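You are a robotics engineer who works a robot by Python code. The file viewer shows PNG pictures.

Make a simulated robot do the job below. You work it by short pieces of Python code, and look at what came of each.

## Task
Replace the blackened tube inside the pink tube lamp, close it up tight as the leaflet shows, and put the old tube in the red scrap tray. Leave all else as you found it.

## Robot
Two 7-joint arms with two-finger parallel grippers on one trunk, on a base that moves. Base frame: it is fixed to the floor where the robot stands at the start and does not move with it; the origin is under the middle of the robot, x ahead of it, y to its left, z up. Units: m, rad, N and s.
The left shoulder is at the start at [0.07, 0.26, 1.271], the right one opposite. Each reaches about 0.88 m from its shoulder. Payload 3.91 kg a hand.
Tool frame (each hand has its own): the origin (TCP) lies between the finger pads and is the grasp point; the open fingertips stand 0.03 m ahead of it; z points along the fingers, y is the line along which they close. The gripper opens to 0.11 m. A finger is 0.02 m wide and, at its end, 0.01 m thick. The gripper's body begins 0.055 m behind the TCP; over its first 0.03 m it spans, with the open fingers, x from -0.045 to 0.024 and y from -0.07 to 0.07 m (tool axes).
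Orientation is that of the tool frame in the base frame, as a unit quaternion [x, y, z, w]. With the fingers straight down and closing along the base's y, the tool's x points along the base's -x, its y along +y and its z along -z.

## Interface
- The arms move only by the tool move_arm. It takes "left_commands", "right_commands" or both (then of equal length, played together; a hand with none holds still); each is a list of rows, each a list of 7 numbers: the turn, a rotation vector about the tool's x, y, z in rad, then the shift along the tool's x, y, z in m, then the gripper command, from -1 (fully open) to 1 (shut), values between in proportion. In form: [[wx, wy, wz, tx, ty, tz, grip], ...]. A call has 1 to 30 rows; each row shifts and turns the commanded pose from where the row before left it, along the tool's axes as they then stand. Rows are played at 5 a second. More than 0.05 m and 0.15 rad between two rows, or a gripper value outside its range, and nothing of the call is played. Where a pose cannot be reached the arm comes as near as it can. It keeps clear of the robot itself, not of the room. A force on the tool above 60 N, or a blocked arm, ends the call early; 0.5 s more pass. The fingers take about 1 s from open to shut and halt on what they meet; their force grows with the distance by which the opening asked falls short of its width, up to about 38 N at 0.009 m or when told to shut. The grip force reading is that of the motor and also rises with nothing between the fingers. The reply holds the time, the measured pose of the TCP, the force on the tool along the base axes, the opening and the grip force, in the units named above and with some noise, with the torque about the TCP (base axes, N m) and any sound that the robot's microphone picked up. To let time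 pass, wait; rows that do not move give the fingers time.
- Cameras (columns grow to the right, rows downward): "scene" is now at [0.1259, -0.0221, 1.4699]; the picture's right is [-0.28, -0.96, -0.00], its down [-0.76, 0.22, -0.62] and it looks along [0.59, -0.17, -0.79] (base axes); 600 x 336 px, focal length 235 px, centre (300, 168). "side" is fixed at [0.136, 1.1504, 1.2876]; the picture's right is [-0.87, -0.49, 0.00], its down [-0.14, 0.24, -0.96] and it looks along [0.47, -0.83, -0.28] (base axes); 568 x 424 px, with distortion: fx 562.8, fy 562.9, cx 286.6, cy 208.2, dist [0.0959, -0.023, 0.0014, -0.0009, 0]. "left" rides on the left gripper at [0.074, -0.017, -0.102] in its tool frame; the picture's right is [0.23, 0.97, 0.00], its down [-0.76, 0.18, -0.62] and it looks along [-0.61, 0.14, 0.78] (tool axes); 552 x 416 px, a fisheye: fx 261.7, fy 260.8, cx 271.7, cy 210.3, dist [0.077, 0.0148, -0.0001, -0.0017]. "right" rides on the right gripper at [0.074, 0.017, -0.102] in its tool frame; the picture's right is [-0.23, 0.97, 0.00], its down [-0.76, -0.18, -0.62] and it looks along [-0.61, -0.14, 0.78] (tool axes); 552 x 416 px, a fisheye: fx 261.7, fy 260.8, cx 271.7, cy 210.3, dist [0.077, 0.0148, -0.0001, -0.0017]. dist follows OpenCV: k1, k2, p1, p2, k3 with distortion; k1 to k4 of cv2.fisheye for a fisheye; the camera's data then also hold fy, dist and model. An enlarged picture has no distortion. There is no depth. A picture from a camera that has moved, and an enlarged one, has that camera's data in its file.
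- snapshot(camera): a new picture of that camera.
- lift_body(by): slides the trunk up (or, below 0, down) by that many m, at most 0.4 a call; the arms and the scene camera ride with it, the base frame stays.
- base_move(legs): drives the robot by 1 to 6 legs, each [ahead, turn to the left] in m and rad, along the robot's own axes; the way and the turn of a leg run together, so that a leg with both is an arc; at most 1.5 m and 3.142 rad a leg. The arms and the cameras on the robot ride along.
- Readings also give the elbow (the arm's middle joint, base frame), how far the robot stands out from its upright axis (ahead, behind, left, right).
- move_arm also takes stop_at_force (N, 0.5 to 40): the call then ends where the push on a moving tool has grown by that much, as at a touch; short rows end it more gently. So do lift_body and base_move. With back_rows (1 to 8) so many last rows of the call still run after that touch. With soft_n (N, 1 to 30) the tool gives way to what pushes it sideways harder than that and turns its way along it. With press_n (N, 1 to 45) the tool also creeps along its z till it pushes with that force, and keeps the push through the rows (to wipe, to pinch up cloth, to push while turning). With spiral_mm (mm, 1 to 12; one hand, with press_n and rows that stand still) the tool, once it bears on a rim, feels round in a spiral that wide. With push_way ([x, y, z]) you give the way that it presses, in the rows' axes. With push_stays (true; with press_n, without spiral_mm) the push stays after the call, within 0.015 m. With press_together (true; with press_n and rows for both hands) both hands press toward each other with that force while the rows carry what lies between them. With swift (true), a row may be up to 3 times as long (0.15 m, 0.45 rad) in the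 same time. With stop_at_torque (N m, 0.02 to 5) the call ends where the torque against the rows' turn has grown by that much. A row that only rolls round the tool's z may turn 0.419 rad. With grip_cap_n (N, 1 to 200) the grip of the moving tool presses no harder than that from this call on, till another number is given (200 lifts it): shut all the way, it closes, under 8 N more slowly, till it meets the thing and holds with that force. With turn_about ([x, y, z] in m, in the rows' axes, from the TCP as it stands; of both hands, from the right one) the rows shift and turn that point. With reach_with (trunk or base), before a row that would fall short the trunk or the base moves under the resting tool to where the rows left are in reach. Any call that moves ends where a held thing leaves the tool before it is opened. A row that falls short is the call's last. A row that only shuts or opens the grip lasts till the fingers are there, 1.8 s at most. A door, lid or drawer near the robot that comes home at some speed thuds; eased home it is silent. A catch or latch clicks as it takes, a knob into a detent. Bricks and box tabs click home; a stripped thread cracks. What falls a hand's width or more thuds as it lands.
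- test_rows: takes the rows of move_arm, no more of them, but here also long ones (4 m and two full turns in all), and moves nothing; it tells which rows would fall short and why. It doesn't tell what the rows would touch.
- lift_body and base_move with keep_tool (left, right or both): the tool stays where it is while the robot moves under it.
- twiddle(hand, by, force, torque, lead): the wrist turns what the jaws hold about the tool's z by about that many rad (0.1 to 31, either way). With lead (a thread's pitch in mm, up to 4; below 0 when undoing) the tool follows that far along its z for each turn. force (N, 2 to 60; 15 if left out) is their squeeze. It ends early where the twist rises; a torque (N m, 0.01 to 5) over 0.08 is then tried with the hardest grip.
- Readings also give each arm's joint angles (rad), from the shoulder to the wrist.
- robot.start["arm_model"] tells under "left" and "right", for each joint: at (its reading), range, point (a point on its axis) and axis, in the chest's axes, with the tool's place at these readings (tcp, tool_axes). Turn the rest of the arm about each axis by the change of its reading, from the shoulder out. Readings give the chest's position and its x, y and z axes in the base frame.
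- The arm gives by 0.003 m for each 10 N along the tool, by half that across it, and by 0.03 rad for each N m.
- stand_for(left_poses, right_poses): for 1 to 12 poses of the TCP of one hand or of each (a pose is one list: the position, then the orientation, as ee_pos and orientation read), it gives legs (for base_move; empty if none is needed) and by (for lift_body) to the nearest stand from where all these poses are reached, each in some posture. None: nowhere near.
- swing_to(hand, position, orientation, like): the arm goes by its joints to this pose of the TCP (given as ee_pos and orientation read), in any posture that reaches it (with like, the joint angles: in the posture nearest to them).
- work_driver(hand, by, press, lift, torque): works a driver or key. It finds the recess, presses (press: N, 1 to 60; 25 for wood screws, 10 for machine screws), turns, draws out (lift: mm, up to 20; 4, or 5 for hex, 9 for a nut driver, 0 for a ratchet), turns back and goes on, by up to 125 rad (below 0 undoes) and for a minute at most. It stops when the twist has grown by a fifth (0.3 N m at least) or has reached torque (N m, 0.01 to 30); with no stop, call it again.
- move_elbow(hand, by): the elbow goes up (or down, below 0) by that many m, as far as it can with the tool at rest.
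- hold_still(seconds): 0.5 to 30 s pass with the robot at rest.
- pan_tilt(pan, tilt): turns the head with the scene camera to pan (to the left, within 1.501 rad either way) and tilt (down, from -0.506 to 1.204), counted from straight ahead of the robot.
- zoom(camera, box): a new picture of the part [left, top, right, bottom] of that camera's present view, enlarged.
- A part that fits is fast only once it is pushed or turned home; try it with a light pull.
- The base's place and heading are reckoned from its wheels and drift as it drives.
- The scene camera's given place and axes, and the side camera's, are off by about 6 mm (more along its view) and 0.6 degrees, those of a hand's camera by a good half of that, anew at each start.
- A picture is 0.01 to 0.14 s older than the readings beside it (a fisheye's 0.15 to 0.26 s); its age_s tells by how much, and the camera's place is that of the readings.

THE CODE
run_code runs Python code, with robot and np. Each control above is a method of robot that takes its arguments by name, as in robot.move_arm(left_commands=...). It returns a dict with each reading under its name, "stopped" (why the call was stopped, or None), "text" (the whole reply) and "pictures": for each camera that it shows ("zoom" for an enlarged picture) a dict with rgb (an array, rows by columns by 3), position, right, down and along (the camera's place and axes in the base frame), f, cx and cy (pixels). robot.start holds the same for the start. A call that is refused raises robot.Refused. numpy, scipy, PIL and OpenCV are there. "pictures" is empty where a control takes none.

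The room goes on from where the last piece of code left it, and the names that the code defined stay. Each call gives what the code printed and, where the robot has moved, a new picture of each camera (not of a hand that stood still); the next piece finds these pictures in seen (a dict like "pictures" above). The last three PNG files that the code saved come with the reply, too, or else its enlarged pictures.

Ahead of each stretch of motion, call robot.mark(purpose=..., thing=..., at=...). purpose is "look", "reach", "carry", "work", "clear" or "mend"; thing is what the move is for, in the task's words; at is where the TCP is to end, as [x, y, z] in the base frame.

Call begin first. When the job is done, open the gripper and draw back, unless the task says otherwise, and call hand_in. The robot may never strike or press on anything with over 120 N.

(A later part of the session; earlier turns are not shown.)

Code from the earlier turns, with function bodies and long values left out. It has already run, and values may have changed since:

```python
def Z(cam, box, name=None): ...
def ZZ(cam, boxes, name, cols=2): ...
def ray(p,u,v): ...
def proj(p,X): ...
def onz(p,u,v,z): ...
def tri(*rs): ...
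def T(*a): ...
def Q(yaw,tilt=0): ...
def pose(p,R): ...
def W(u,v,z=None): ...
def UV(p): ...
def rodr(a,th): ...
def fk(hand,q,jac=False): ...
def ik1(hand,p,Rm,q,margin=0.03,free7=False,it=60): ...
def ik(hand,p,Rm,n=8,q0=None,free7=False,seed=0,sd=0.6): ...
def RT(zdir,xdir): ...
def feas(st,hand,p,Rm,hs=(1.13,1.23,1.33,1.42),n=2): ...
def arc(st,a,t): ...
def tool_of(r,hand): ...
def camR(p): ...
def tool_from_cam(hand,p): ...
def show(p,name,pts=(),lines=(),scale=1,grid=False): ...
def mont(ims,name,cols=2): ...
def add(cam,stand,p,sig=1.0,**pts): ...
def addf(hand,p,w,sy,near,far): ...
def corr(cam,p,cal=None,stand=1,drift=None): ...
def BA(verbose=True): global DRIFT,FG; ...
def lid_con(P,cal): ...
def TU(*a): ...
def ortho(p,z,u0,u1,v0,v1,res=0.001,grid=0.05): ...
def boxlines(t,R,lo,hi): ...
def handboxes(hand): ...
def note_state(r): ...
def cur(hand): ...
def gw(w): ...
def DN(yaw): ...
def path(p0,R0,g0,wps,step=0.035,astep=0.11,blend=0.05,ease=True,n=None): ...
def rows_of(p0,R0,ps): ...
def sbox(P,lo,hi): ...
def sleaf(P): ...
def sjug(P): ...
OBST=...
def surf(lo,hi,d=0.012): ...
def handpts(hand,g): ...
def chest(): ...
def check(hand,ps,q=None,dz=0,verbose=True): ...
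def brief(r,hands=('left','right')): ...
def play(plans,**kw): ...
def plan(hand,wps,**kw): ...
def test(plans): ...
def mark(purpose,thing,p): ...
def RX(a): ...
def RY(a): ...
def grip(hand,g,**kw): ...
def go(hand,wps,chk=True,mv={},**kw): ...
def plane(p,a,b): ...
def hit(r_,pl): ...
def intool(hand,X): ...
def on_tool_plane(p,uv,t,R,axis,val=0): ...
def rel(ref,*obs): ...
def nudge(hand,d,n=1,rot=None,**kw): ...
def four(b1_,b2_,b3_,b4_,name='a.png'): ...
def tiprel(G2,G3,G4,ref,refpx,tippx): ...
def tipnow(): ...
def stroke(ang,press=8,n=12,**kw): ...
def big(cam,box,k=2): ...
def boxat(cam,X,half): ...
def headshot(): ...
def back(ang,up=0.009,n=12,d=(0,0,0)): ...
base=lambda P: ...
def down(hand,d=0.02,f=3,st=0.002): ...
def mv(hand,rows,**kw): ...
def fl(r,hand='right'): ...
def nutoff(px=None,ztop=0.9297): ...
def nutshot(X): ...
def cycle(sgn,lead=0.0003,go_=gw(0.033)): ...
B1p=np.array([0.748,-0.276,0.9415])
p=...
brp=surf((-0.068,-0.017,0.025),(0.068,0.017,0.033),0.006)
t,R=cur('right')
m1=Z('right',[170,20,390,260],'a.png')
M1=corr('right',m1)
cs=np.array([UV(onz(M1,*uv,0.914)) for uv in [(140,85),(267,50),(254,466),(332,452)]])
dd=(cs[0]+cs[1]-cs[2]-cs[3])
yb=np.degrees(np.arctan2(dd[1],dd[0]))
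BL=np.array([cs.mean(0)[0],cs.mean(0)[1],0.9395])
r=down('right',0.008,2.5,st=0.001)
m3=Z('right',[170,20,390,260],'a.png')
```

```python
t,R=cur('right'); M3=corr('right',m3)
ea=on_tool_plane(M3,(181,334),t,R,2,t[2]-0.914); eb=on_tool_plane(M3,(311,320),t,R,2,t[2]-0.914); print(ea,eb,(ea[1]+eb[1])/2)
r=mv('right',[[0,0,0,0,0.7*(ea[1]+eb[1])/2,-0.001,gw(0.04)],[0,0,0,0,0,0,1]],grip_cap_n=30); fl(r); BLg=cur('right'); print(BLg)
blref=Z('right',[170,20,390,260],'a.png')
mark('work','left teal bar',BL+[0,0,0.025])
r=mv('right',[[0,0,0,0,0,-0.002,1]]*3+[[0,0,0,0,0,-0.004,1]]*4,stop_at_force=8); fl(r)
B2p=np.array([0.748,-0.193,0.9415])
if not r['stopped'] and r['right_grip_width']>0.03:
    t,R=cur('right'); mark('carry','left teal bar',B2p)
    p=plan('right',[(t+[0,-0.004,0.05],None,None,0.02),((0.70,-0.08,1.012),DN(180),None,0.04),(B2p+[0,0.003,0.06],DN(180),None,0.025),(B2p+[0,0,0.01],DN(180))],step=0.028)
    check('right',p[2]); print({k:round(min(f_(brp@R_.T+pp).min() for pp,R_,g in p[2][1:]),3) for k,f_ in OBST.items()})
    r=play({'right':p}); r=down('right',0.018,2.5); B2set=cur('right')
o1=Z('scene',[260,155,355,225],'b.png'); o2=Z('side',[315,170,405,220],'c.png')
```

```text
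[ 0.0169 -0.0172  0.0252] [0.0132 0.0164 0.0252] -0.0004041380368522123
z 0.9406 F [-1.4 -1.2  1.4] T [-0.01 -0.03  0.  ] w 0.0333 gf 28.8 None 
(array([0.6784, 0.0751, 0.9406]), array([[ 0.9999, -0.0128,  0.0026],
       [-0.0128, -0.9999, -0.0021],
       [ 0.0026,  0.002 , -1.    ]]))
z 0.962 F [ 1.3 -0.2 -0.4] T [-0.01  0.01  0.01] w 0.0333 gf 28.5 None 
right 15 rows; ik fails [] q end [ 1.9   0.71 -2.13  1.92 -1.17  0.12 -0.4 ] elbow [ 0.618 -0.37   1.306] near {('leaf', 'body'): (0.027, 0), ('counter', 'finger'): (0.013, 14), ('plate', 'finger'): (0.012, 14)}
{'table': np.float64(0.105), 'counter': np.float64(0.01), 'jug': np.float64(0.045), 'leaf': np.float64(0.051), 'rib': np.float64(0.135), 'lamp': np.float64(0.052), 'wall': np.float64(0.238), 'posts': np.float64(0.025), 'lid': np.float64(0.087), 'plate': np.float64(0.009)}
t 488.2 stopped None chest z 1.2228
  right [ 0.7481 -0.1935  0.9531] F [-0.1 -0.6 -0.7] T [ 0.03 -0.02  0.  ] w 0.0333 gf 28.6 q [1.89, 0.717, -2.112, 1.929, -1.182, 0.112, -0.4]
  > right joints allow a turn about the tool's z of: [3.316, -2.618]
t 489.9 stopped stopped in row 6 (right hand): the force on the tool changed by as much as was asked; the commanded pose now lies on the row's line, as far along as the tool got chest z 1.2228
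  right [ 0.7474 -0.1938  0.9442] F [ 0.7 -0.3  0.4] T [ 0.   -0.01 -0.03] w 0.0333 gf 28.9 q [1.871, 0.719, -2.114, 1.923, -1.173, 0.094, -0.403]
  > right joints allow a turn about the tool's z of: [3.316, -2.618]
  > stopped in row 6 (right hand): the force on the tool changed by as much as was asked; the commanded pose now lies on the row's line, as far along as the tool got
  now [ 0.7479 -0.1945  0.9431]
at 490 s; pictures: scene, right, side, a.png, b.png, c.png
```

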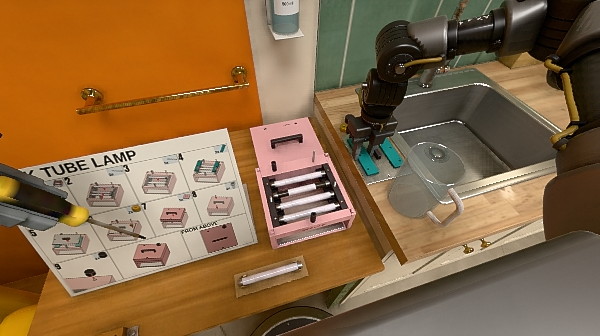

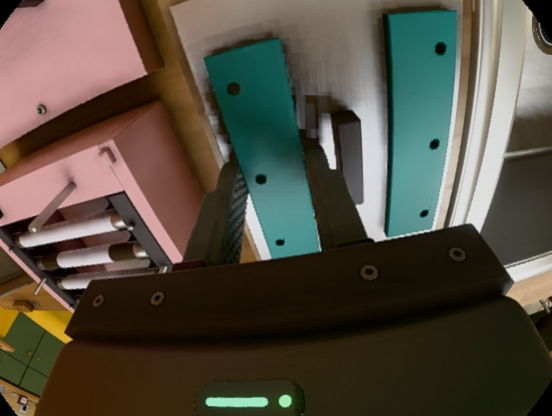

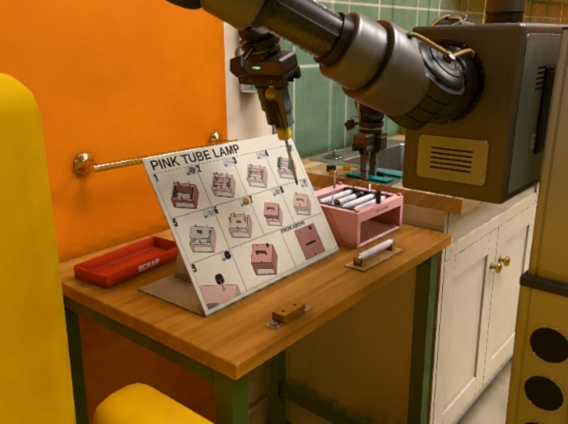

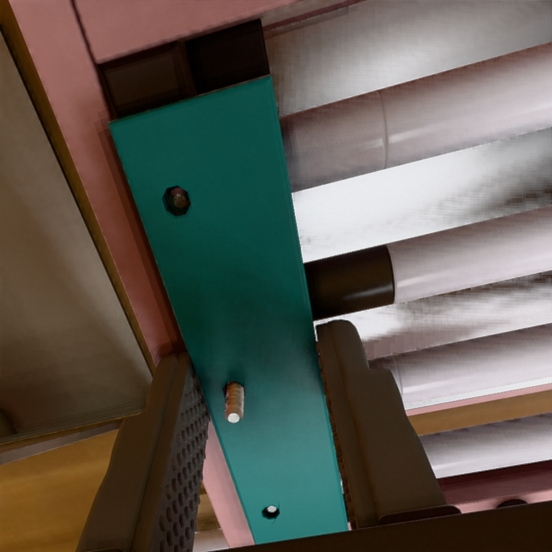

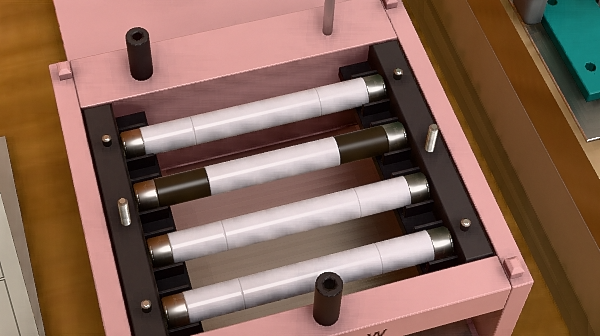

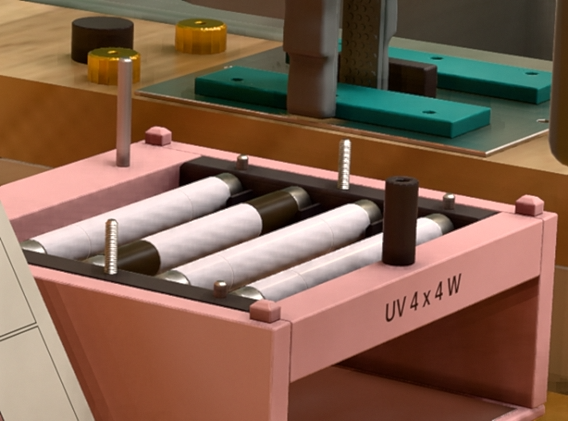

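```python
OBST['plate']=lambda P:np.minimum(np.minimum(sbox(P,(0.656,-0.302,0.9),(0.84,-0.168,0.909)),sbox(P,(0.723,-0.241,0.9),(0.773,-0.229,0.926))),sbox(P,(0.68,-0.295,0.9),(0.816,-0.176,0.917)))
t,R=cur('right'); mark('clear','left teal bar',t+[0,0,0.05])
r=mv('right',[[0,0,0,0,0,0,gw(0.042)]]); fl(r)
TO=np.array([0.694,-0.0005,0.9235]); mark('reach','blackened tube',TO)
go('right',[(t+[0,0,0.03],None,None,0.005),(t+[-0.003,0.015,0.065],DN(170),None,0.025),(TO+[0,-0.012,0.085],DN(97),gw(0.024),0.025),(TO+[0,0,0.04],DN(89.5))],astep=0.13)
m1=Z('right',[150,0,410,260],'a.png')
```

```text
z 0.9429 F [-0.1 -0.   0.2] T [ 0.01  0.01 -0.02] w 0.0423 gf 0.2 None 
right 16 rows; ik fails [] q end [ 1.81  0.29 -1.89  2.05 -1.25  0.09  1.75] elbow [ 0.687 -0.225  1.301] near {('counter', 'finger'): (0.016, 0), ('plate', 'finger'): (0.004, 0), ('lamp', 'finger'): (0.026, 15)}
t 494.3 stopped None chest z 1.2215
  right [ 0.6913 -0.0009  0.9611] F [-0.2  0.4  0.4] T [-0.01  0.01 -0.02] w 0.0241 gf 0.1 q [1.841, 0.284, -1.932, 2.065, -1.203, 0.103, 1.759]
  > right joints allow a turn about the tool's z of: [1.222, -4.712]
  now [ 0.6924 -0.0011  0.9611] z [-0.006  -0.0014 -1.    ] x [-0.0093 -1.      0.0014]
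at 494 s; pictures: scene, right, side, a.png
```

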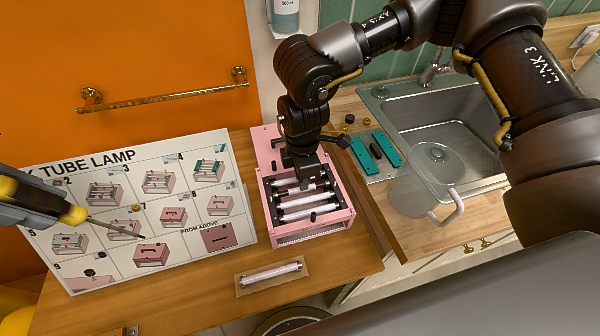

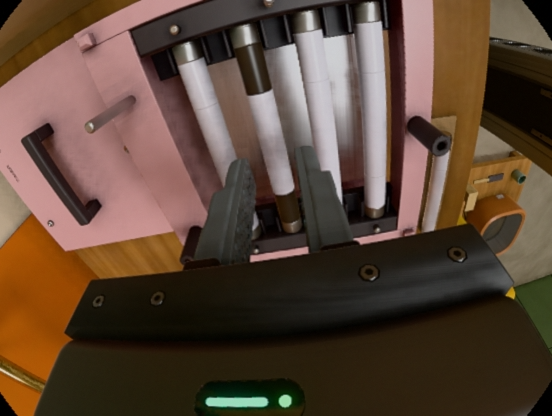

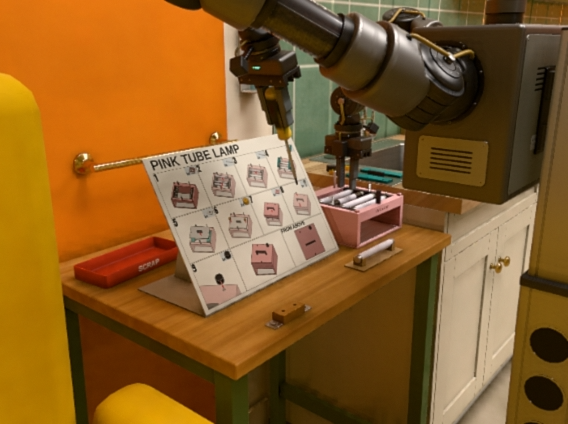

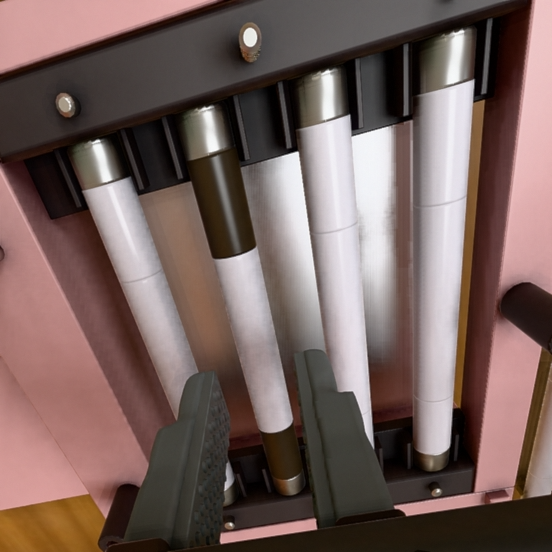

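```python
M1=corr('right',m1); O1=corr('scene',o1)
pl_=plane(M1,(235.5,252.5),(276.5,428.5))
for uv in [(337,150),(207,182)]: print(UV(hit(ray(O1,*uv),pl_)))
zt=0.897
for a,b in [((214,258),(257,247)),((260,433),(293,424)),((185,160),(234,146))]:
    pa,pb=UV(onz(M1,*a,zt)),UV(onz(M1,*b,zt)); print((pa+pb)/2,np.linalg.norm(pa-pb))
print('neighbours',UV(onz(M1,143,275,zt)),UV(onz(M1,335,228,zt)))
print('right ledge edge',UV(onz(M1,130,127,0.906)),UV(onz(M1,380,50,0.906)),'left ledge edge',UV(onz(M1,250,501,0.906)),UV(onz(M1,400,478,0.906)))
print('tube right end top',UV(onz(M1,201,108,0.903)),'left end top',UV(onz(M1,290,494,0.904)))
print('pins',[UV(onz(M1,*uv,0.911)) for uv in [(64,103),(229,526),(436,492)]],'stud top',UV(onz(M1,249,37,0.927)))
print('saddle walls',[UV(onz(M1,*uv,0.899)) for uv in [(169,135),(181,180),(238,110),(247,158)]])
```

```text
[ 0.6923 -0.0379  0.899 ]
[0.6936 0.0351 0.8968]
[ 0.6925 -0.0358  0.897 ] 0.015358831805959487
[0.6937 0.0394 0.897 ] 0.015534043486669785
[ 0.6929 -0.0648  0.897 ] 0.015568384480886825
neighbours [ 0.7264 -0.0364  0.897 ] [ 0.6581 -0.0354  0.897 ]
right ledge edge [ 0.7118 -0.0759  0.906 ] [ 0.643  -0.0755  0.906 ] left ledge edge [0.7139 0.0721 0.906 ] [0.6424 0.074  0.906 ]
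tube right end top [ 0.6916 -0.0753  0.903 ] left end top [0.6943 0.0739 0.904 ]
pins [array([ 0.7255, -0.0844,  0.911 ]), array([0.727 , 0.0816, 0.911 ]), array([0.6276, 0.0819, 0.911 ])] stud top [ 0.6755 -0.0834  0.927 ]
saddle walls [array([ 0.703 , -0.0718,  0.899 ]), array([ 0.7033, -0.0603,  0.899 ]), array([ 0.6817, -0.0726,  0.899 ]), array([ 0.682, -0.061,  0.899])]
at 494 s; pictures: none, as the robot has not moved
```

```python
TO=np.array([0.6932,-0.0005,0.9225])
go('right',[(TO,DN(89.4),gw(0.024))],step=0.012,mv=dict(stop_at_force=4))
m3=Z('right',[150,0,410,260],'a.png'); t,R=cur('right'); M3=corr('right',m3)
```

```text
right 6 rows; ik fails [] q end [ 1.76  0.27 -1.98  2.02 -1.17  0.01  1.73] elbow [ 0.691 -0.217  1.279] near {('lamp', 'finger'): (-0.015, 5)}
t 496.5 stopped None chest z 1.2215
  right [0.6943 0.0021 0.9254] F [0.1 0.2 0.6] T [-0.03 -0.03  0.  ] w 0.0241 gf 0.1 q [1.761, 0.271, -1.967, 2.026, -1.18, 0.01, 1.728]
  > right joints allow a turn about the tool's z of: [1.222, -4.712]
  now [0.6955 0.0015 0.9256] z [ 0.0053  0.0048 -1.    ] x [-0.0049 -1.     -0.0048]
at 497 s; pictures: scene, right, side, a.png
```

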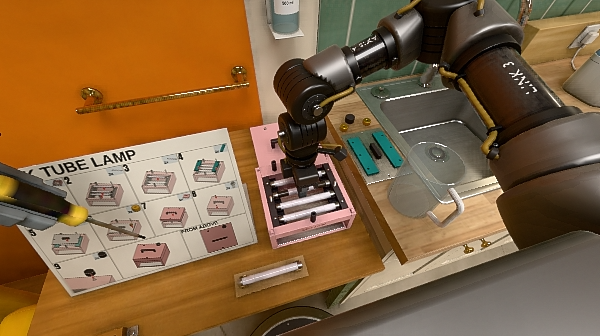

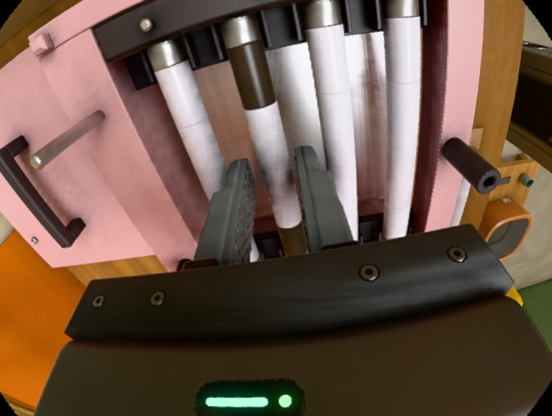

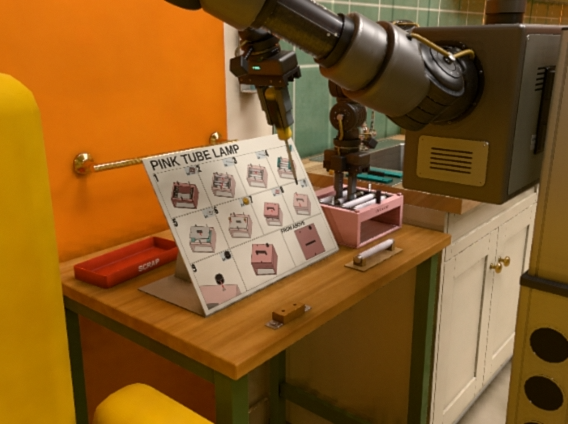

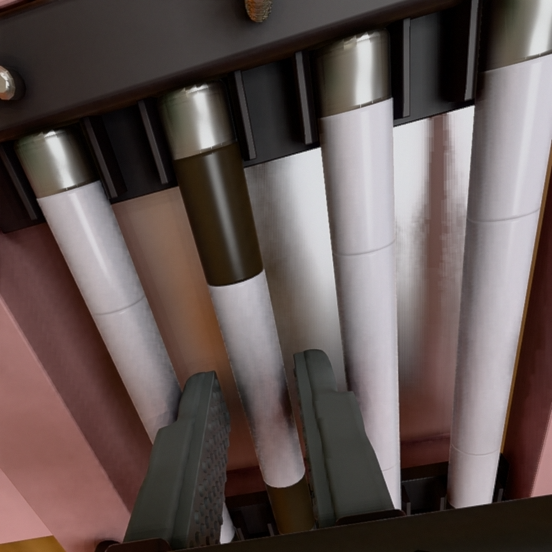

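```python
zz=t[2]-0.897
ca=(on_tool_plane(M3,(208,286),t,R,2,zz)+on_tool_plane(M3,(264,271),t,R,2,zz))/2; cb=(on_tool_plane(M3,(265,484),t,R,2,zz)+on_tool_plane(M3,(305,473),t,R,2,zz))/2; print(ca,cb)
ey=(ca[1]+cb[1])/2; ex=(ca[0]+cb[0])/2; print(ex,ey,(ca[1]-cb[1])/(ca[0]-cb[0]))
r=mv('right',[[0,0,0,0.001,ey,0.0025,gw(0.022)],[0,0,0,0,0,0,1]],grip_cap_n=12); fl(r); TOg=cur('right'); print(TOg)
toref=Z('right',[150,0,410,260],'a.png')
mark('work','blackened tube',TO+[0,0,0.025])
r=mv('right',[[0,0,0,0,0,-0.002,1]]*3+[[0,0,0,0,0,-0.004,1]]*4,stop_at_force=6); fl(r)
m3=Z('right',[150,0,410,260],'b.png'); m4=Z('side',[315,160,405,220],'c.png')
```

```text
[0.0356 0.0011 0.0286] [-0.04    0.001   0.0286]
-0.0021788762214858086 0.0010172740588710214 0.0017507790623466964
z 0.9221 F [ 0.2 -0.6  0.3] T [ 0.01 -0.01  0.03] w 0.0148 gf 10.8 None 
(array([0.6927, 0.0013, 0.9221]), array([[-0.0063, -1.    ,  0.0048],
       [-1.    ,  0.0064,  0.0049],
       [-0.0049, -0.0048, -1.    ]]))
z 0.9215 F [-0.6  2.4 -0.2] T [-0.01  0.04  0.02] w 0.0148 gf 10.8 stopped in row 3 (right hand): the force on the tool changed by as much as was asked; the commanded pose now lies on the row's line, as far along as the tool got pop
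at 499 s; pictures: scene, right, side, a.png, b.png, c.png
```

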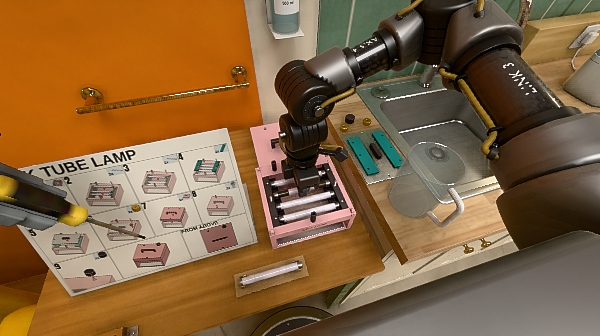

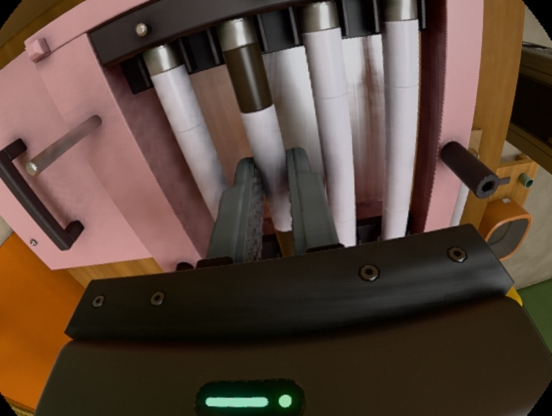

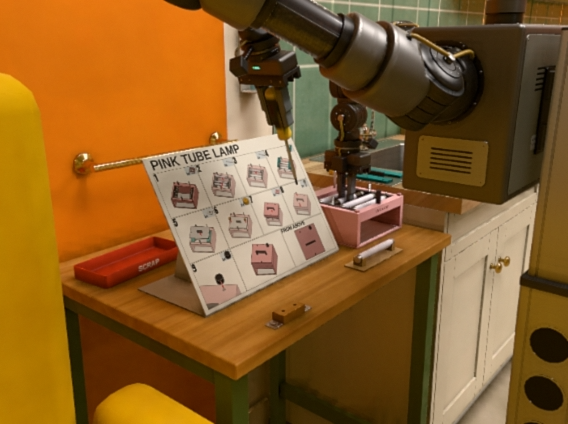

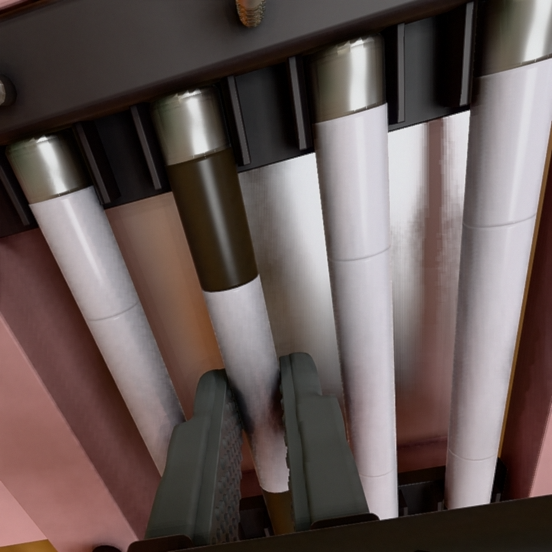

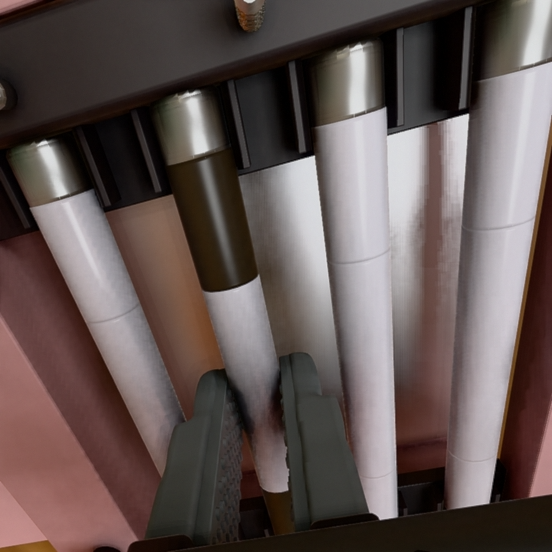

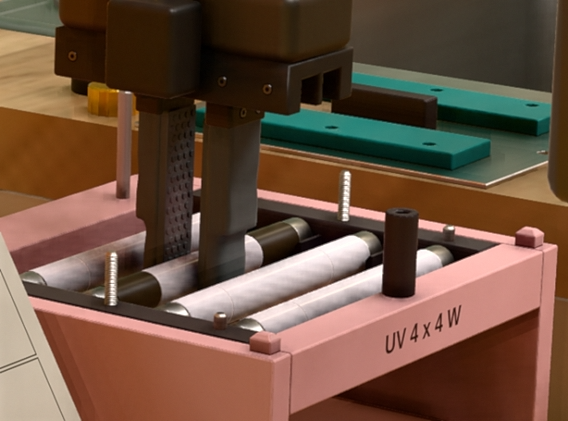

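```python
t,R=cur('right'); dl_=R.T@np.array([0,0.0005,0])
r=mv('right',[[0,0,0,dl_[0],dl_[1],-0.002,1]]+[[0,0,0,0,0,-0.003,1]]*2+[[0,0,0,0,0,-0.004,1]]*4,stop_at_force=13); fl(r)
m3=Z('right',[150,0,410,260],'b.png'); m4=Z('side',[315,160,405,220],'c.png'); c2n=Z('scene',[215,245,335,305],'a.png')
```

```text
z 0.9472 F [ 0.2 -0.4 -0.7] T [-0.02 -0.01  0.  ] w 0.0148 gf 11.2 None
at 501 s; pictures: scene, right, side, b.png, c.png, a.png
```

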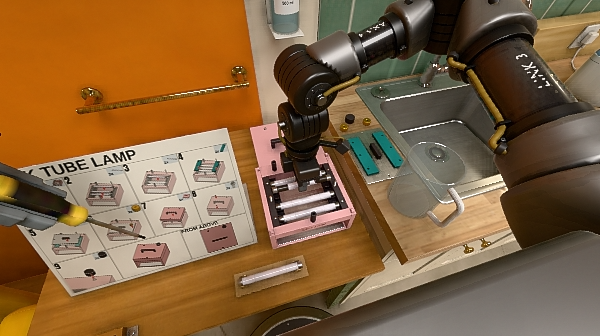

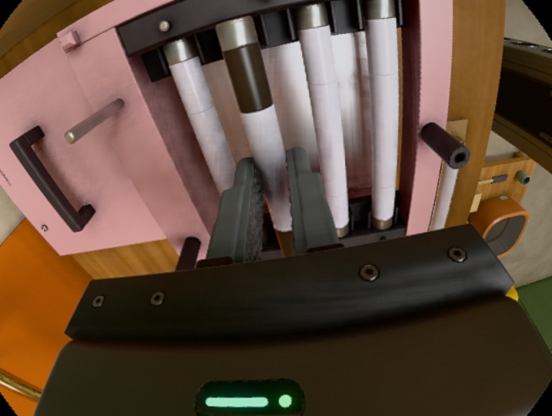

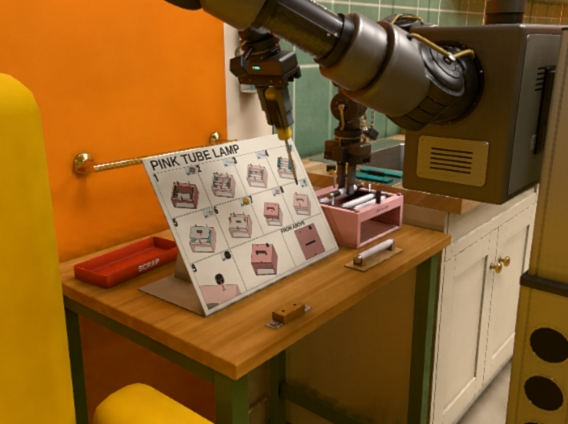

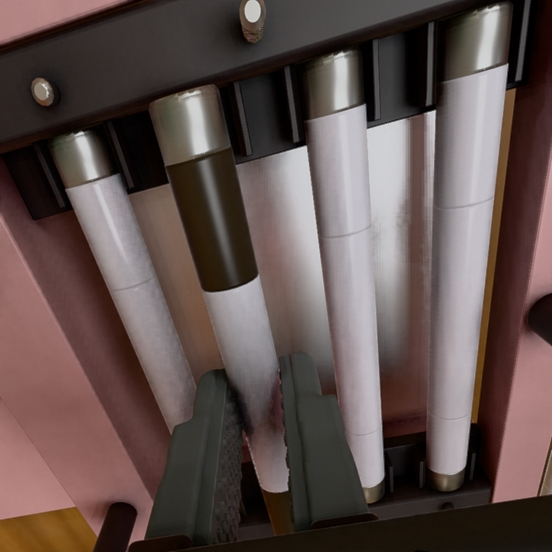

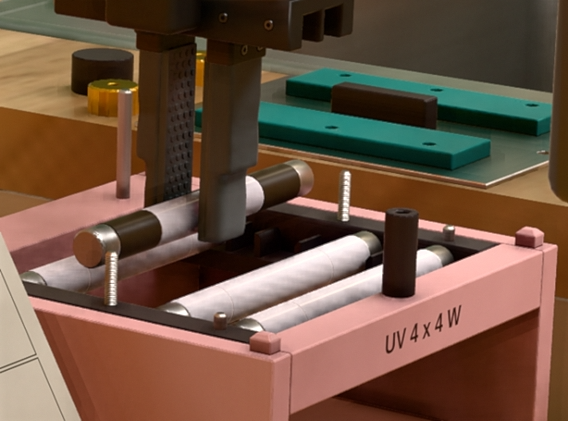

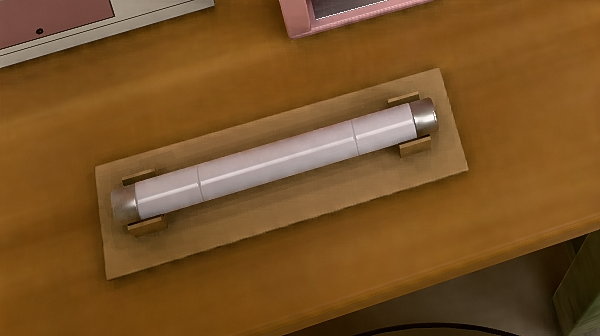

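```python
OBST['cradle']=lambda P:np.minimum(sbox(P,(0.506,0.037,0.81),(0.556,0.207,0.821)),sbox(P,(0.518,0.046,0.81),(0.544,0.2,0.845)))
OBST['table']=lambda P:sbox(P,(0.466,-0.14,0.7),(1.047,0.625,0.818))
OP=np.array([0.584,0.20,0.851])
t,R=cur('right')
p=plan('right',[(t+[0,0,0.055],None,None,0.02),((0.60,0.03,1.0),DN(90),None,0.04),((0.565,0.17,0.965),None,None,0.04),(OP+[-0.002,0,0.06],None,None,0.02),(OP+[0,0,0.01],DN(90))],step=0.028)
q=check('right',p[2]); tbp=surf((-0.076,-0.008,0.017),(0.076,0.008,0.033),0.006)
print({k:round(min(f_(tbp@R_.T+pp).min() for pp,R_,g in p[2][2:]),3) for k,f_ in OBST.items()})
test({'right':p})
lt=tipnow(); print('driver tip',lt,min(np.linalg.norm(tbp@R_.T+pp-lt,axis=1).min() for pp,R_,g in p[2]))
check('right',path(OP,DN(90),0.5,[((0.56,0.16,0.93),None),((0.531,0.122,0.862),None)]),q=q)
```

```text
right 17 rows; ik fails [] q end [ 1.63 -0.33 -1.99  1.8  -1.13 -0.04  2.11] elbow [0.672 0.008 1.229] near {('lamp', 'finger'): (0.019, 0), ('table', 'finger'): (0.013, 16), ('leaf', 'finger'): (0.022, 16), ('leaf', 'body'): (0.021, 16), ('rib', 'body'): (0.021, 16), ('cradle', 'finger'): (0.021, 16)}
{'table': np.float64(0.01), 'counter': np.float64(0.106), 'jug': np.float64(0.136), 'leaf': np.float64(0.023), 'rib': np.float64(0.058), 'lamp': np.float64(0.008), 'wall': np.float64(0.327), 'posts': np.float64(0.017), 'lid': np.float64(0.163), 'plate': np.float64(0.111), 'cradle': np.float64(0.021)}
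every row is in reach
driver tip [0.602  0.3103 1.0118] 0.10002479272813158
right 7 rows; ik fails [] q end [ 1.61 -0.24 -2.01  2.16 -1.17 -0.21  2.35] elbow [ 0.685 -0.026  1.224] near {('table', 'finger'): (0.012, 0), ('leaf', 'finger'): (0.011, 0), ('leaf', 'body'): (0.022, 0), ('rib', 'body'): (0.022, 0), ('cradle', 'finger'): (-0.003, 5), ('lamp', 'body'): (0.01, 6)}
at 501 s; pictures: scene, side
```

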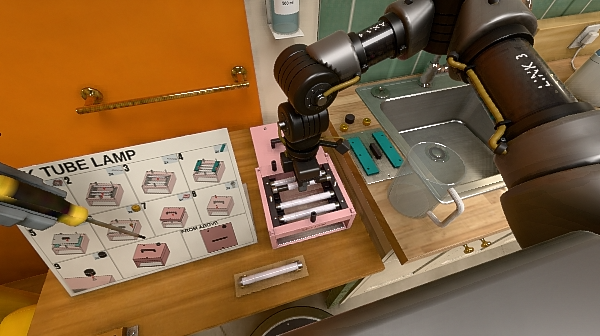

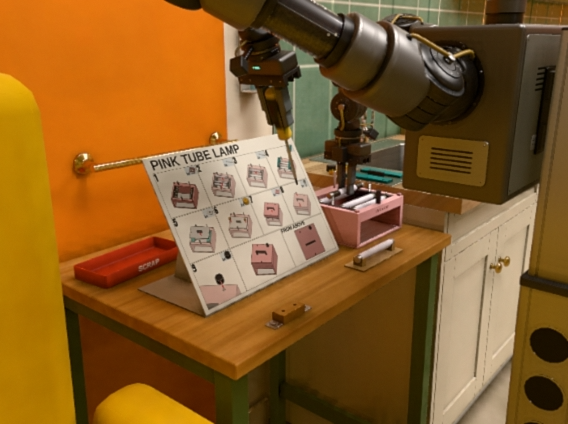

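```python
p=plan('right',[(t+[0,0,0.055],None,None,0.02),((0.60,0.04,1.005),DN(90),None,0.04),((0.575,0.20,0.985),None,None,0.035),(OP+[-0.002,0,0.05],None,None,0.02),(OP+[0,0,0.01],DN(90))],step=0.028)
q=check('right',p[2]); print({k:round(min(f_(tbp@R_.T+pp).min() for pp,R_,g in p[2][2:]),3) for k,f_ in OBST.items()},min(np.linalg.norm(tbp@R_.T+pp-lt,axis=1).min() for pp,R_,g in p[2]))
mark('carry','blackened tube',OP)
r=play({'right':p}); print(cur('right')[0])
m3=Z('right',[150,0,450,280],'b.png'); c2n=Z('scene',[170,200,320,305],'a.png')
```

```text
right 17 rows; ik fails [] q end [ 1.64 -0.34 -2.    1.8  -1.12 -0.04  2.11] elbow [0.671 0.009 1.231] near {('lamp', 'finger'): (0.02, 0), ('table', 'finger'): (0.013, 16), ('leaf', 'finger'): (0.022, 16), ('leaf', 'body'): (0.021, 16), ('rib', 'body'): (0.021, 16), ('cradle', 'finger'): (0.021, 16)}
{'table': np.float64(0.01), 'counter': np.float64(0.109), 'jug': np.float64(0.14), 'leaf': np.float64(0.023), 'rib': np.float64(0.058), 'lamp': np.float64(0.019), 'wall': np.float64(0.328), 'posts': np.float64(0.029), 'lid': np.float64(0.166), 'plate': np.float64(0.113), 'cradle': np.float64(0.021)} 0.07079368110745125
t 504.9 stopped None chest z 1.2209
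  right [0.5834 0.1992 0.863 ] F [ 0.1 -0.6 -0.9] T [-0.    0.01  0.  ] w 0.0148 gf 11.2 q [1.628, -0.333, -1.983, 1.803, -1.14, -0.04, 2.121]
  > right joints allow a turn about the tool's z of: [0.873, -5.061]
[0.5845 0.1995 0.8624]
at 505 s; pictures: scene, right, side, b.png, a.png
```

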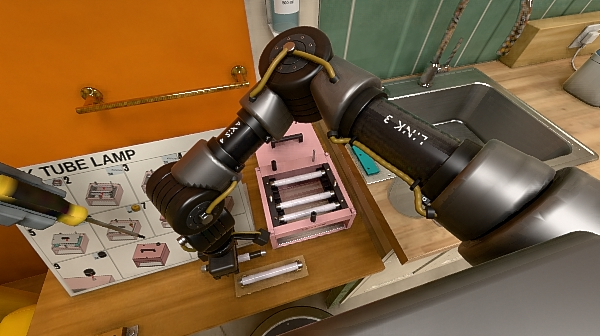

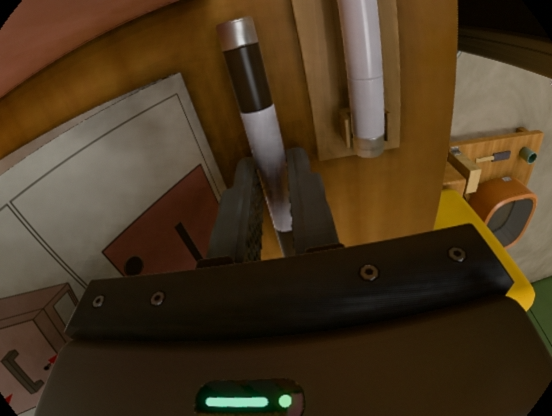

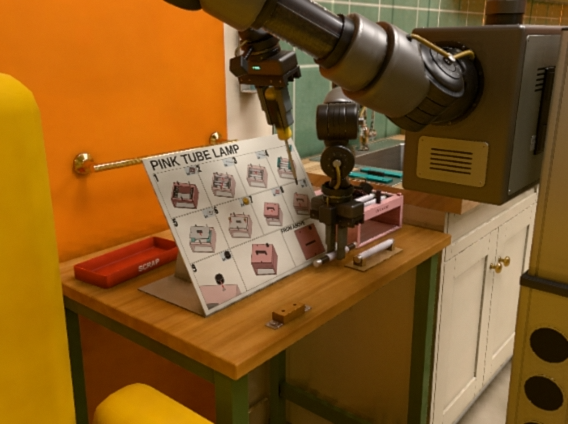

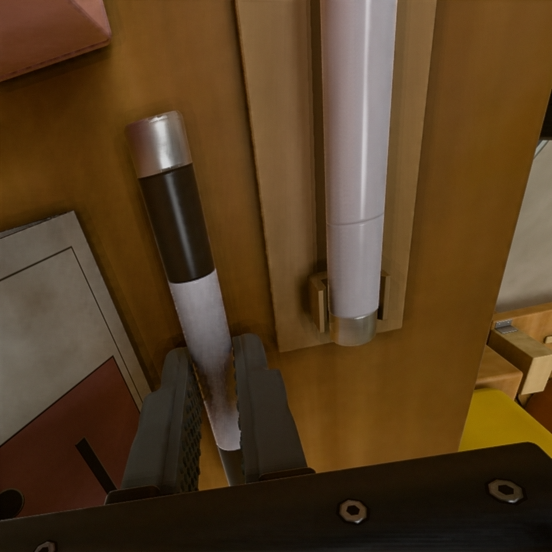

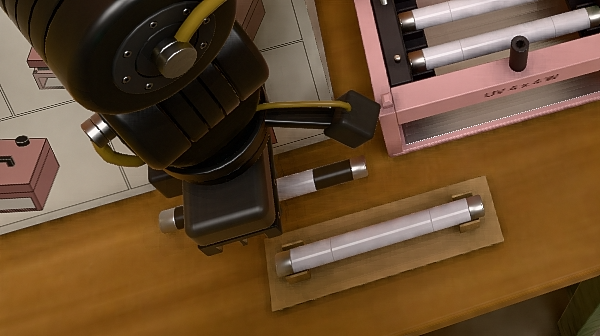

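```python
r=down('right',0.02,2.5,st=0.0015); OTset=cur('right')
mark('clear','blackened tube',OTset[0]+[0,0,0.05])
r=mv('right',[[0,0,0,0,0,0,gw(0.02)],[0,0,0,0,0,0,gw(0.026)]]); fl(r)
m3=Z('right',[150,0,450,280],'b.png'); M3=corr('right',m3); C2n=corr('scene',c2n)
```

```text
t 507.4 stopped stopped in row 10 (right hand): the force on the tool changed by as much as was asked; the commanded pose now lies on the row's line, as far along as the tool got chest z 1.2209
  right [0.5848 0.1999 0.8494] F [-0.2 -0.3  0. ] T [-0.01 -0.01 -0.01] w 0.0148 gf 11.3 q [1.6, -0.339, -2.005, 1.778, -1.131, -0.058, 2.103]
  > right joints allow a turn about the tool's z of: [0.873, -5.061]
  > stopped in row 10 (right hand): the force on the tool changed by as much as was asked; the commanded pose now lies on the row's line, as far along as the tool got
  now [0.5839 0.2004 0.8481]
z 0.8481 F [-0.6 -0.2  0.9] T [0.01 0.04 0.03] w 0.0259 gf 0.0 None
at 508 s; pictures: scene, right, side, b.png
```

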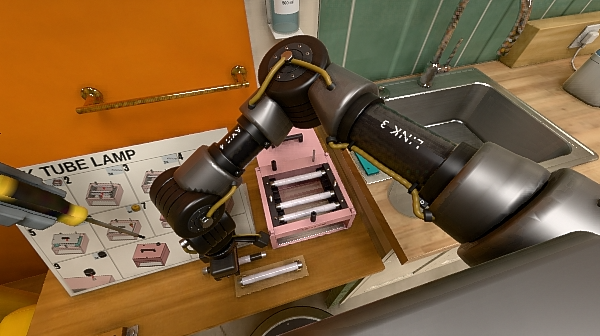

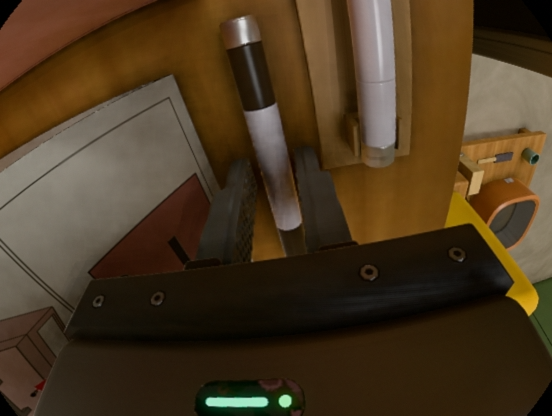

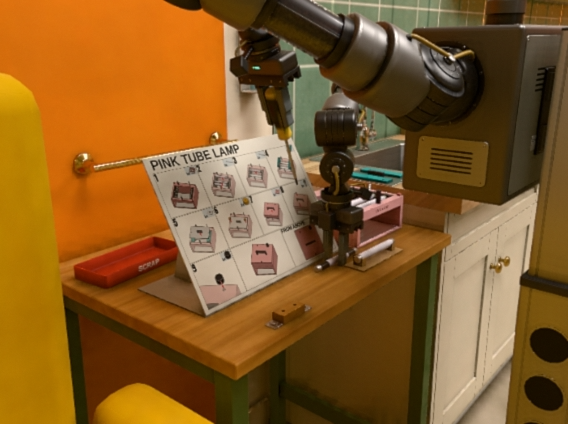

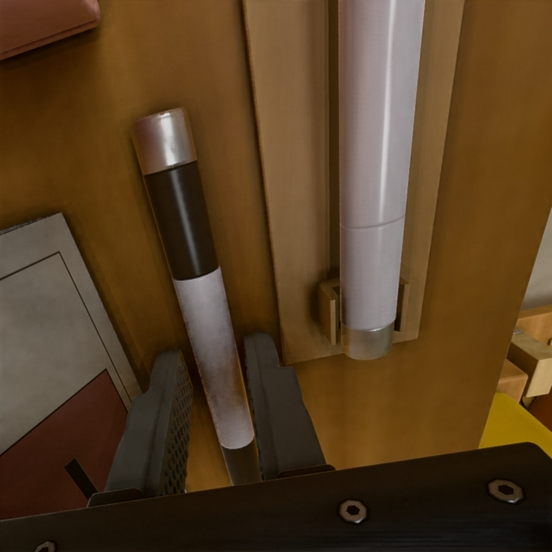

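```python
pl_=plane(M3,(382,0),(368,328))
for uv in [(283,263),(331,249),(432,218),(478,205)]: print(UV(hit(ray(C2n,*uv),pl_)))
wd=np.linalg.norm(onz(M3,339,0,0.835)-onz(M3,426,0,0.835)); print('width at z .835',wd)
D_=corr('side',Z('side',[335,225,415,285],'a.png'),stand=0)
TN=np.array([0.531,0.122,0.860])
t,R=cur('right'); mark('reach','new tube',TN)
go('right',[(t+[0,0,0.03],None,None,0.005),(t+[-0.008,-0.01,0.062],None,None,0.02),(TN+[0.002,0.005,0.055],DN(90),gw(0.032),0.015),(TN+[0,0,0.04],DN(90))],step=0.022)
m1=Z('right',[150,0,410,260],'b.png'); c2n=Z('scene',[170,220,320,305],'c.png')
```

```text
[0.5318 0.1923 0.8359]
[0.5315 0.1583 0.8358]
[0.5313 0.0839 0.8373]
[0.5308 0.0491 0.8367]
width at z .835 0.017547034797054897
right 9 rows; ik fails [] q end [ 1.69 -0.22 -1.92  2.23 -1.2  -0.13  2.41] elbow [ 0.685 -0.03   1.254] near {('table', 'finger'): (0.007, 0), ('leaf', 'finger'): (0.008, 0), ('leaf', 'body'): (0.018, 0), ('rib', 'body'): (0.018, 0), ('cradle', 'finger'): (0.007, 0)}
t 510.6 stopped None chest z 1.2192
  right [0.5334 0.1205 0.9015] F [ 0.4 -0.6  0.1] T [0.04 0.03 0.  ] w 0.032 gf 0.1 q [1.698, -0.218, -1.909, 2.241, -1.206, -0.131, 2.416]
  > right joints allow a turn about the tool's z of: [0.524, -5.411]
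  now [0.5328 0.12   0.9004] z [ 0.0066  0.0053 -1.    ] x [ 0.0005 -1.     -0.0053]
at 511 s; pictures: scene, right, side, a.png, b.png, c.png
```

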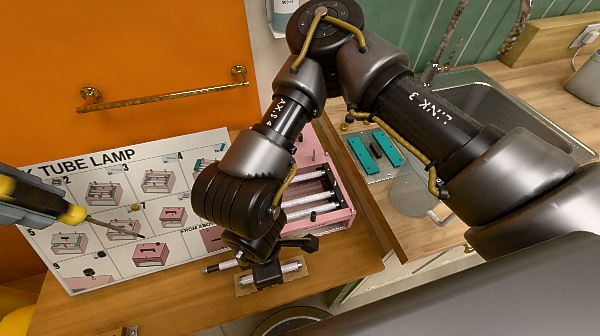

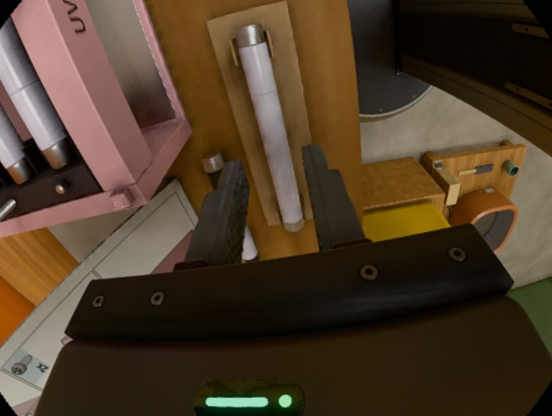

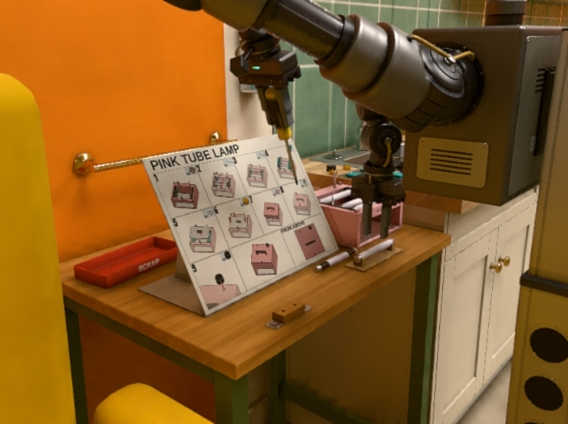

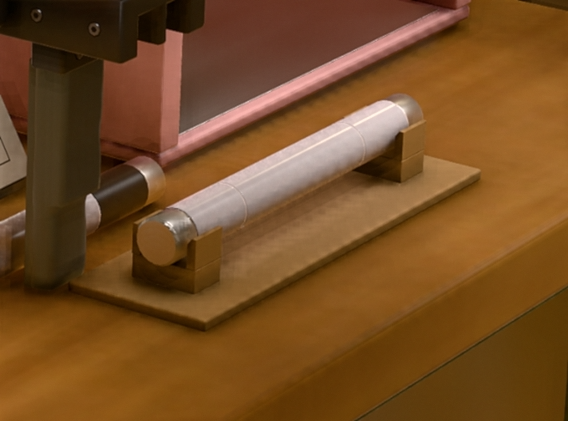

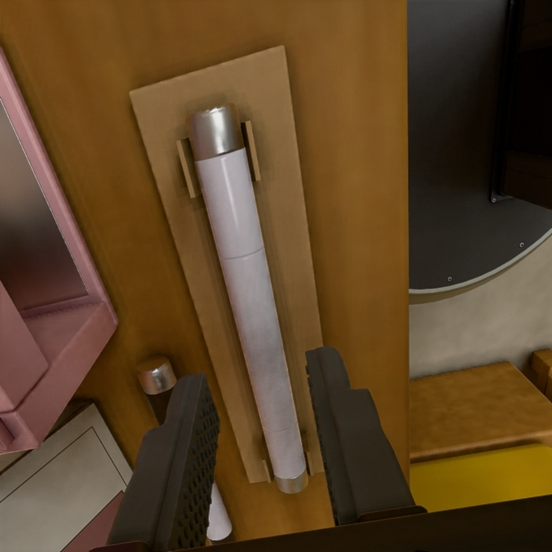

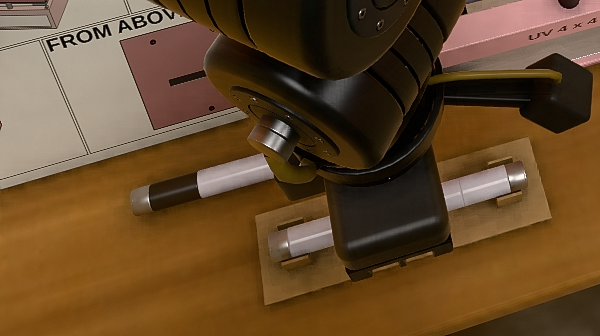

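```python
M1=corr('right',m1); zt=0.8362; cc=[]
for a,b in [((195,161),(245,148)),((222,258),(263,247)),((263,431),(297,424)),((274,472),(306,465))]:
    pa,pb=UV(onz(M1,*a,zt)),UV(onz(M1,*b,zt)); cc.append((pa+pb)/2); print(cc[-1],np.linalg.norm(pa-pb))
cc=np.array(cc); dd=cc[3]-cc[0]; yt=np.degrees(np.arctan2(-dd[0],dd[1])); print(cc.mean(0),yt)
print('old tube',UV(onz(M1,153,368,0.8235)),UV(onz(corr('scene',c2n),131,201,0.8235)))
TN=np.array([cc.mean(0)[0],cc.mean(0)[1]+0.001,zt+0.025])
go('right',[(TN,DN(90+yt),gw(0.026))],step=0.014)
m3=Z('right',[150,0,410,260],'a.png'); t,R=cur('right'); M3=corr('right',m3)
```

```text
[0.5317 0.0578 0.8362] 0.015762434957104027
[0.5317 0.0862 0.8362] 0.014656959953952553
[0.5329 0.161  0.8362] 0.015705694297633813
[0.5327 0.1858 0.8362] 0.01600336203530362
[0.5323 0.1227 0.8362] -0.4355124827304183
old tube [0.5829 0.1262 0.8235] [0.584  0.2756 0.8235]
right 5 rows; ik fails [] q end [ 1.6  -0.24 -1.99  2.16 -1.19 -0.21  2.36] elbow [ 0.686 -0.027  1.218] near {('cradle', 'finger'): (-0.001, 4), ('table', 'finger'): (0.013, 4), ('lamp', 'body'): (0.009, 4)}
t 512.0 stopped None chest z 1.2192
  right [0.5308 0.1243 0.8654] F [-0.   0.7  1.1] T [-0.01 -0.01  0.01] w 0.0266 gf 0.0 q [1.606, -0.237, -1.983, 2.162, -1.196, -0.194, 2.361]
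  > right joints allow a turn about the tool's z of: [0.524, -5.411]
  now [0.5304 0.126  0.8631] z [-0.0052 -0.0035 -1.    ] x [-0.0067 -1.      0.0036]
at 512 s; pictures: scene, right, side, a.png
```

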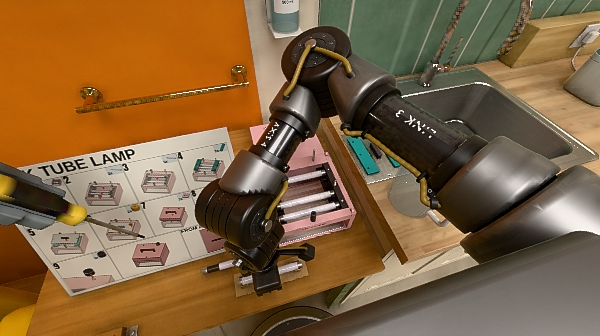

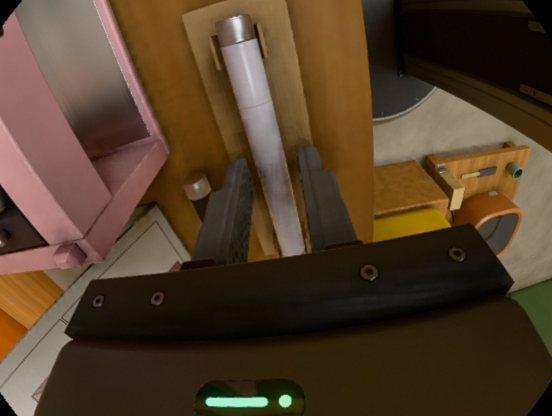

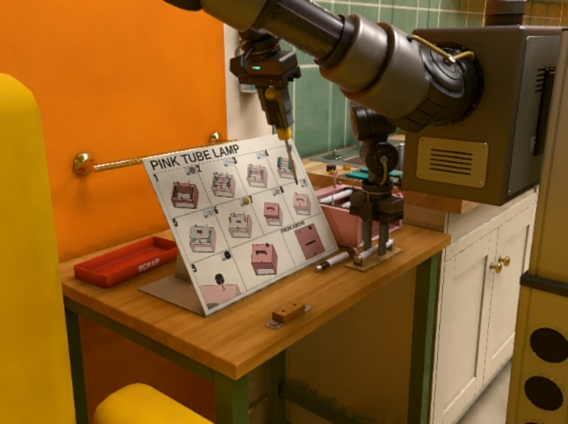

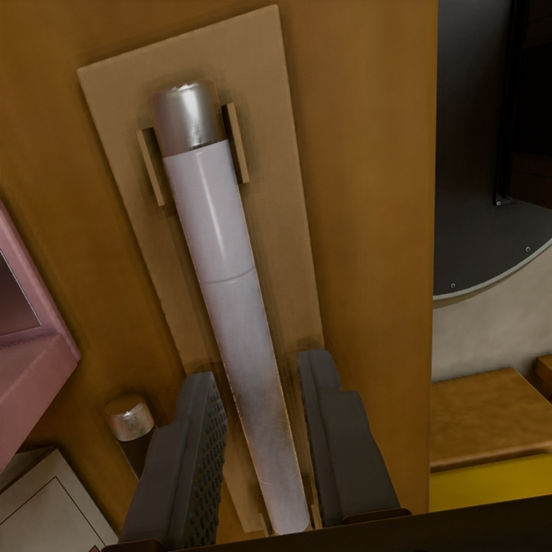

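```python
zz=t[2]-0.8362
ca=(on_tool_plane(M3,(201,282),t,R,2,zz)+on_tool_plane(M3,(256,266),t,R,2,zz))/2; cb=(on_tool_plane(M3,(274,530),t,R,2,zz)+on_tool_plane(M3,(309,522),t,R,2,zz))/2; print(ca,cb)
r=mv('right',[[0,0,0,0.001,(ca[1]+cb[1])/2,0.0012,gw(0.022)],[0,0,0,0,0,0,1]],grip_cap_n=14); fl(r); TNg=cur('right'); print(TNg)
mark('carry','new tube',TOg[0])
r=mv('right',[[0,0,0,0,0,-0.003,1]]*2+[[0,0,0,0,0,-0.005,1]]*2,stop_at_force=5); fl(r)
t,R=cur('right')
p=plan('right',[(t+[-0.002,0,0.11],None,None,0.03),((0.575,0.02,1.005),None,None,0.04),(TOg[0]+[-0.003,0,0.075],DN(89.6),None,0.025),(TOg[0]+[0,0,0.04],DN(89.6))],step=0.028)
q=check('right',p[2]); print({k:round(min(f_(tbp@R_.T+pp).min() for pp,R_,g in p[2][1:]),3) for k,f_ in OBST.items()})
if not r['stopped']:
    r=play({'right':p}); print(cur('right'))
m1=Z('right',[150,0,410,260],'a.png'); o1=Z('scene',[260,155,355,225],'b.png'); o2=Z('side',[315,160,405,220],'c.png')
```

```text
[ 0.0377 -0.0004  0.0269] [-0.065  -0.001   0.0269]
z 0.8618 F [ 0.1 -0.9 -0.4] T [0.02 0.02 0.  ] w 0.0151 gf 11.0 None 
(array([0.5327, 0.123 , 0.8618]), array([[-0.0071, -0.9999, -0.0072],
       [-1.    ,  0.0071, -0.0034],
       [ 0.0034,  0.0072, -1.    ]]))
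z 0.8771 F [ 0.5 -0.5 -0.7] T [ 0.02  0.   -0.04] w 0.0151 gf 11.8 None 
right 15 rows; ik fails [] q end [ 1.8   0.29 -1.87  2.06 -1.26  0.09  1.75] elbow [ 0.688 -0.224  1.296] near {('cradle', 'finger'): (0.011, 0), ('lamp', 'finger'): (0.025, 14)}
{'table': np.float64(0.055), 'counter': np.float64(0.09), 'jug': np.float64(0.128), 'leaf': np.float64(0.062), 'rib': np.float64(0.113), 'lamp': np.float64(0.022), 'wall': np.float64(0.33), 'posts': np.float64(0.031), 'lid': np.float64(0.134), 'plate': np.float64(0.095), 'cradle': np.float64(0.028)}
t 518.5 stopped None chest z 1.2207
  right [0.6924 0.0002 0.965 ] F [ 0.1  0.  -0.3] T [ 0.04 -0.03  0.01] w 0.0151 gf 11.6 q [1.848, 0.283, -1.936, 2.065, -1.194, 0.105, 1.758]
  > right joints allow a turn about the tool's z of: [1.222, -4.712]
(array([0.6936, 0.0009, 0.9623]), array([[-0.0049, -1.    , -0.0018],
       [-1.    ,  0.0049,  0.0023],
       [-0.0023,  0.0018, -1.    ]]))
at 519 s; pictures: scene, right, side, a.png, b.png, c.png
```

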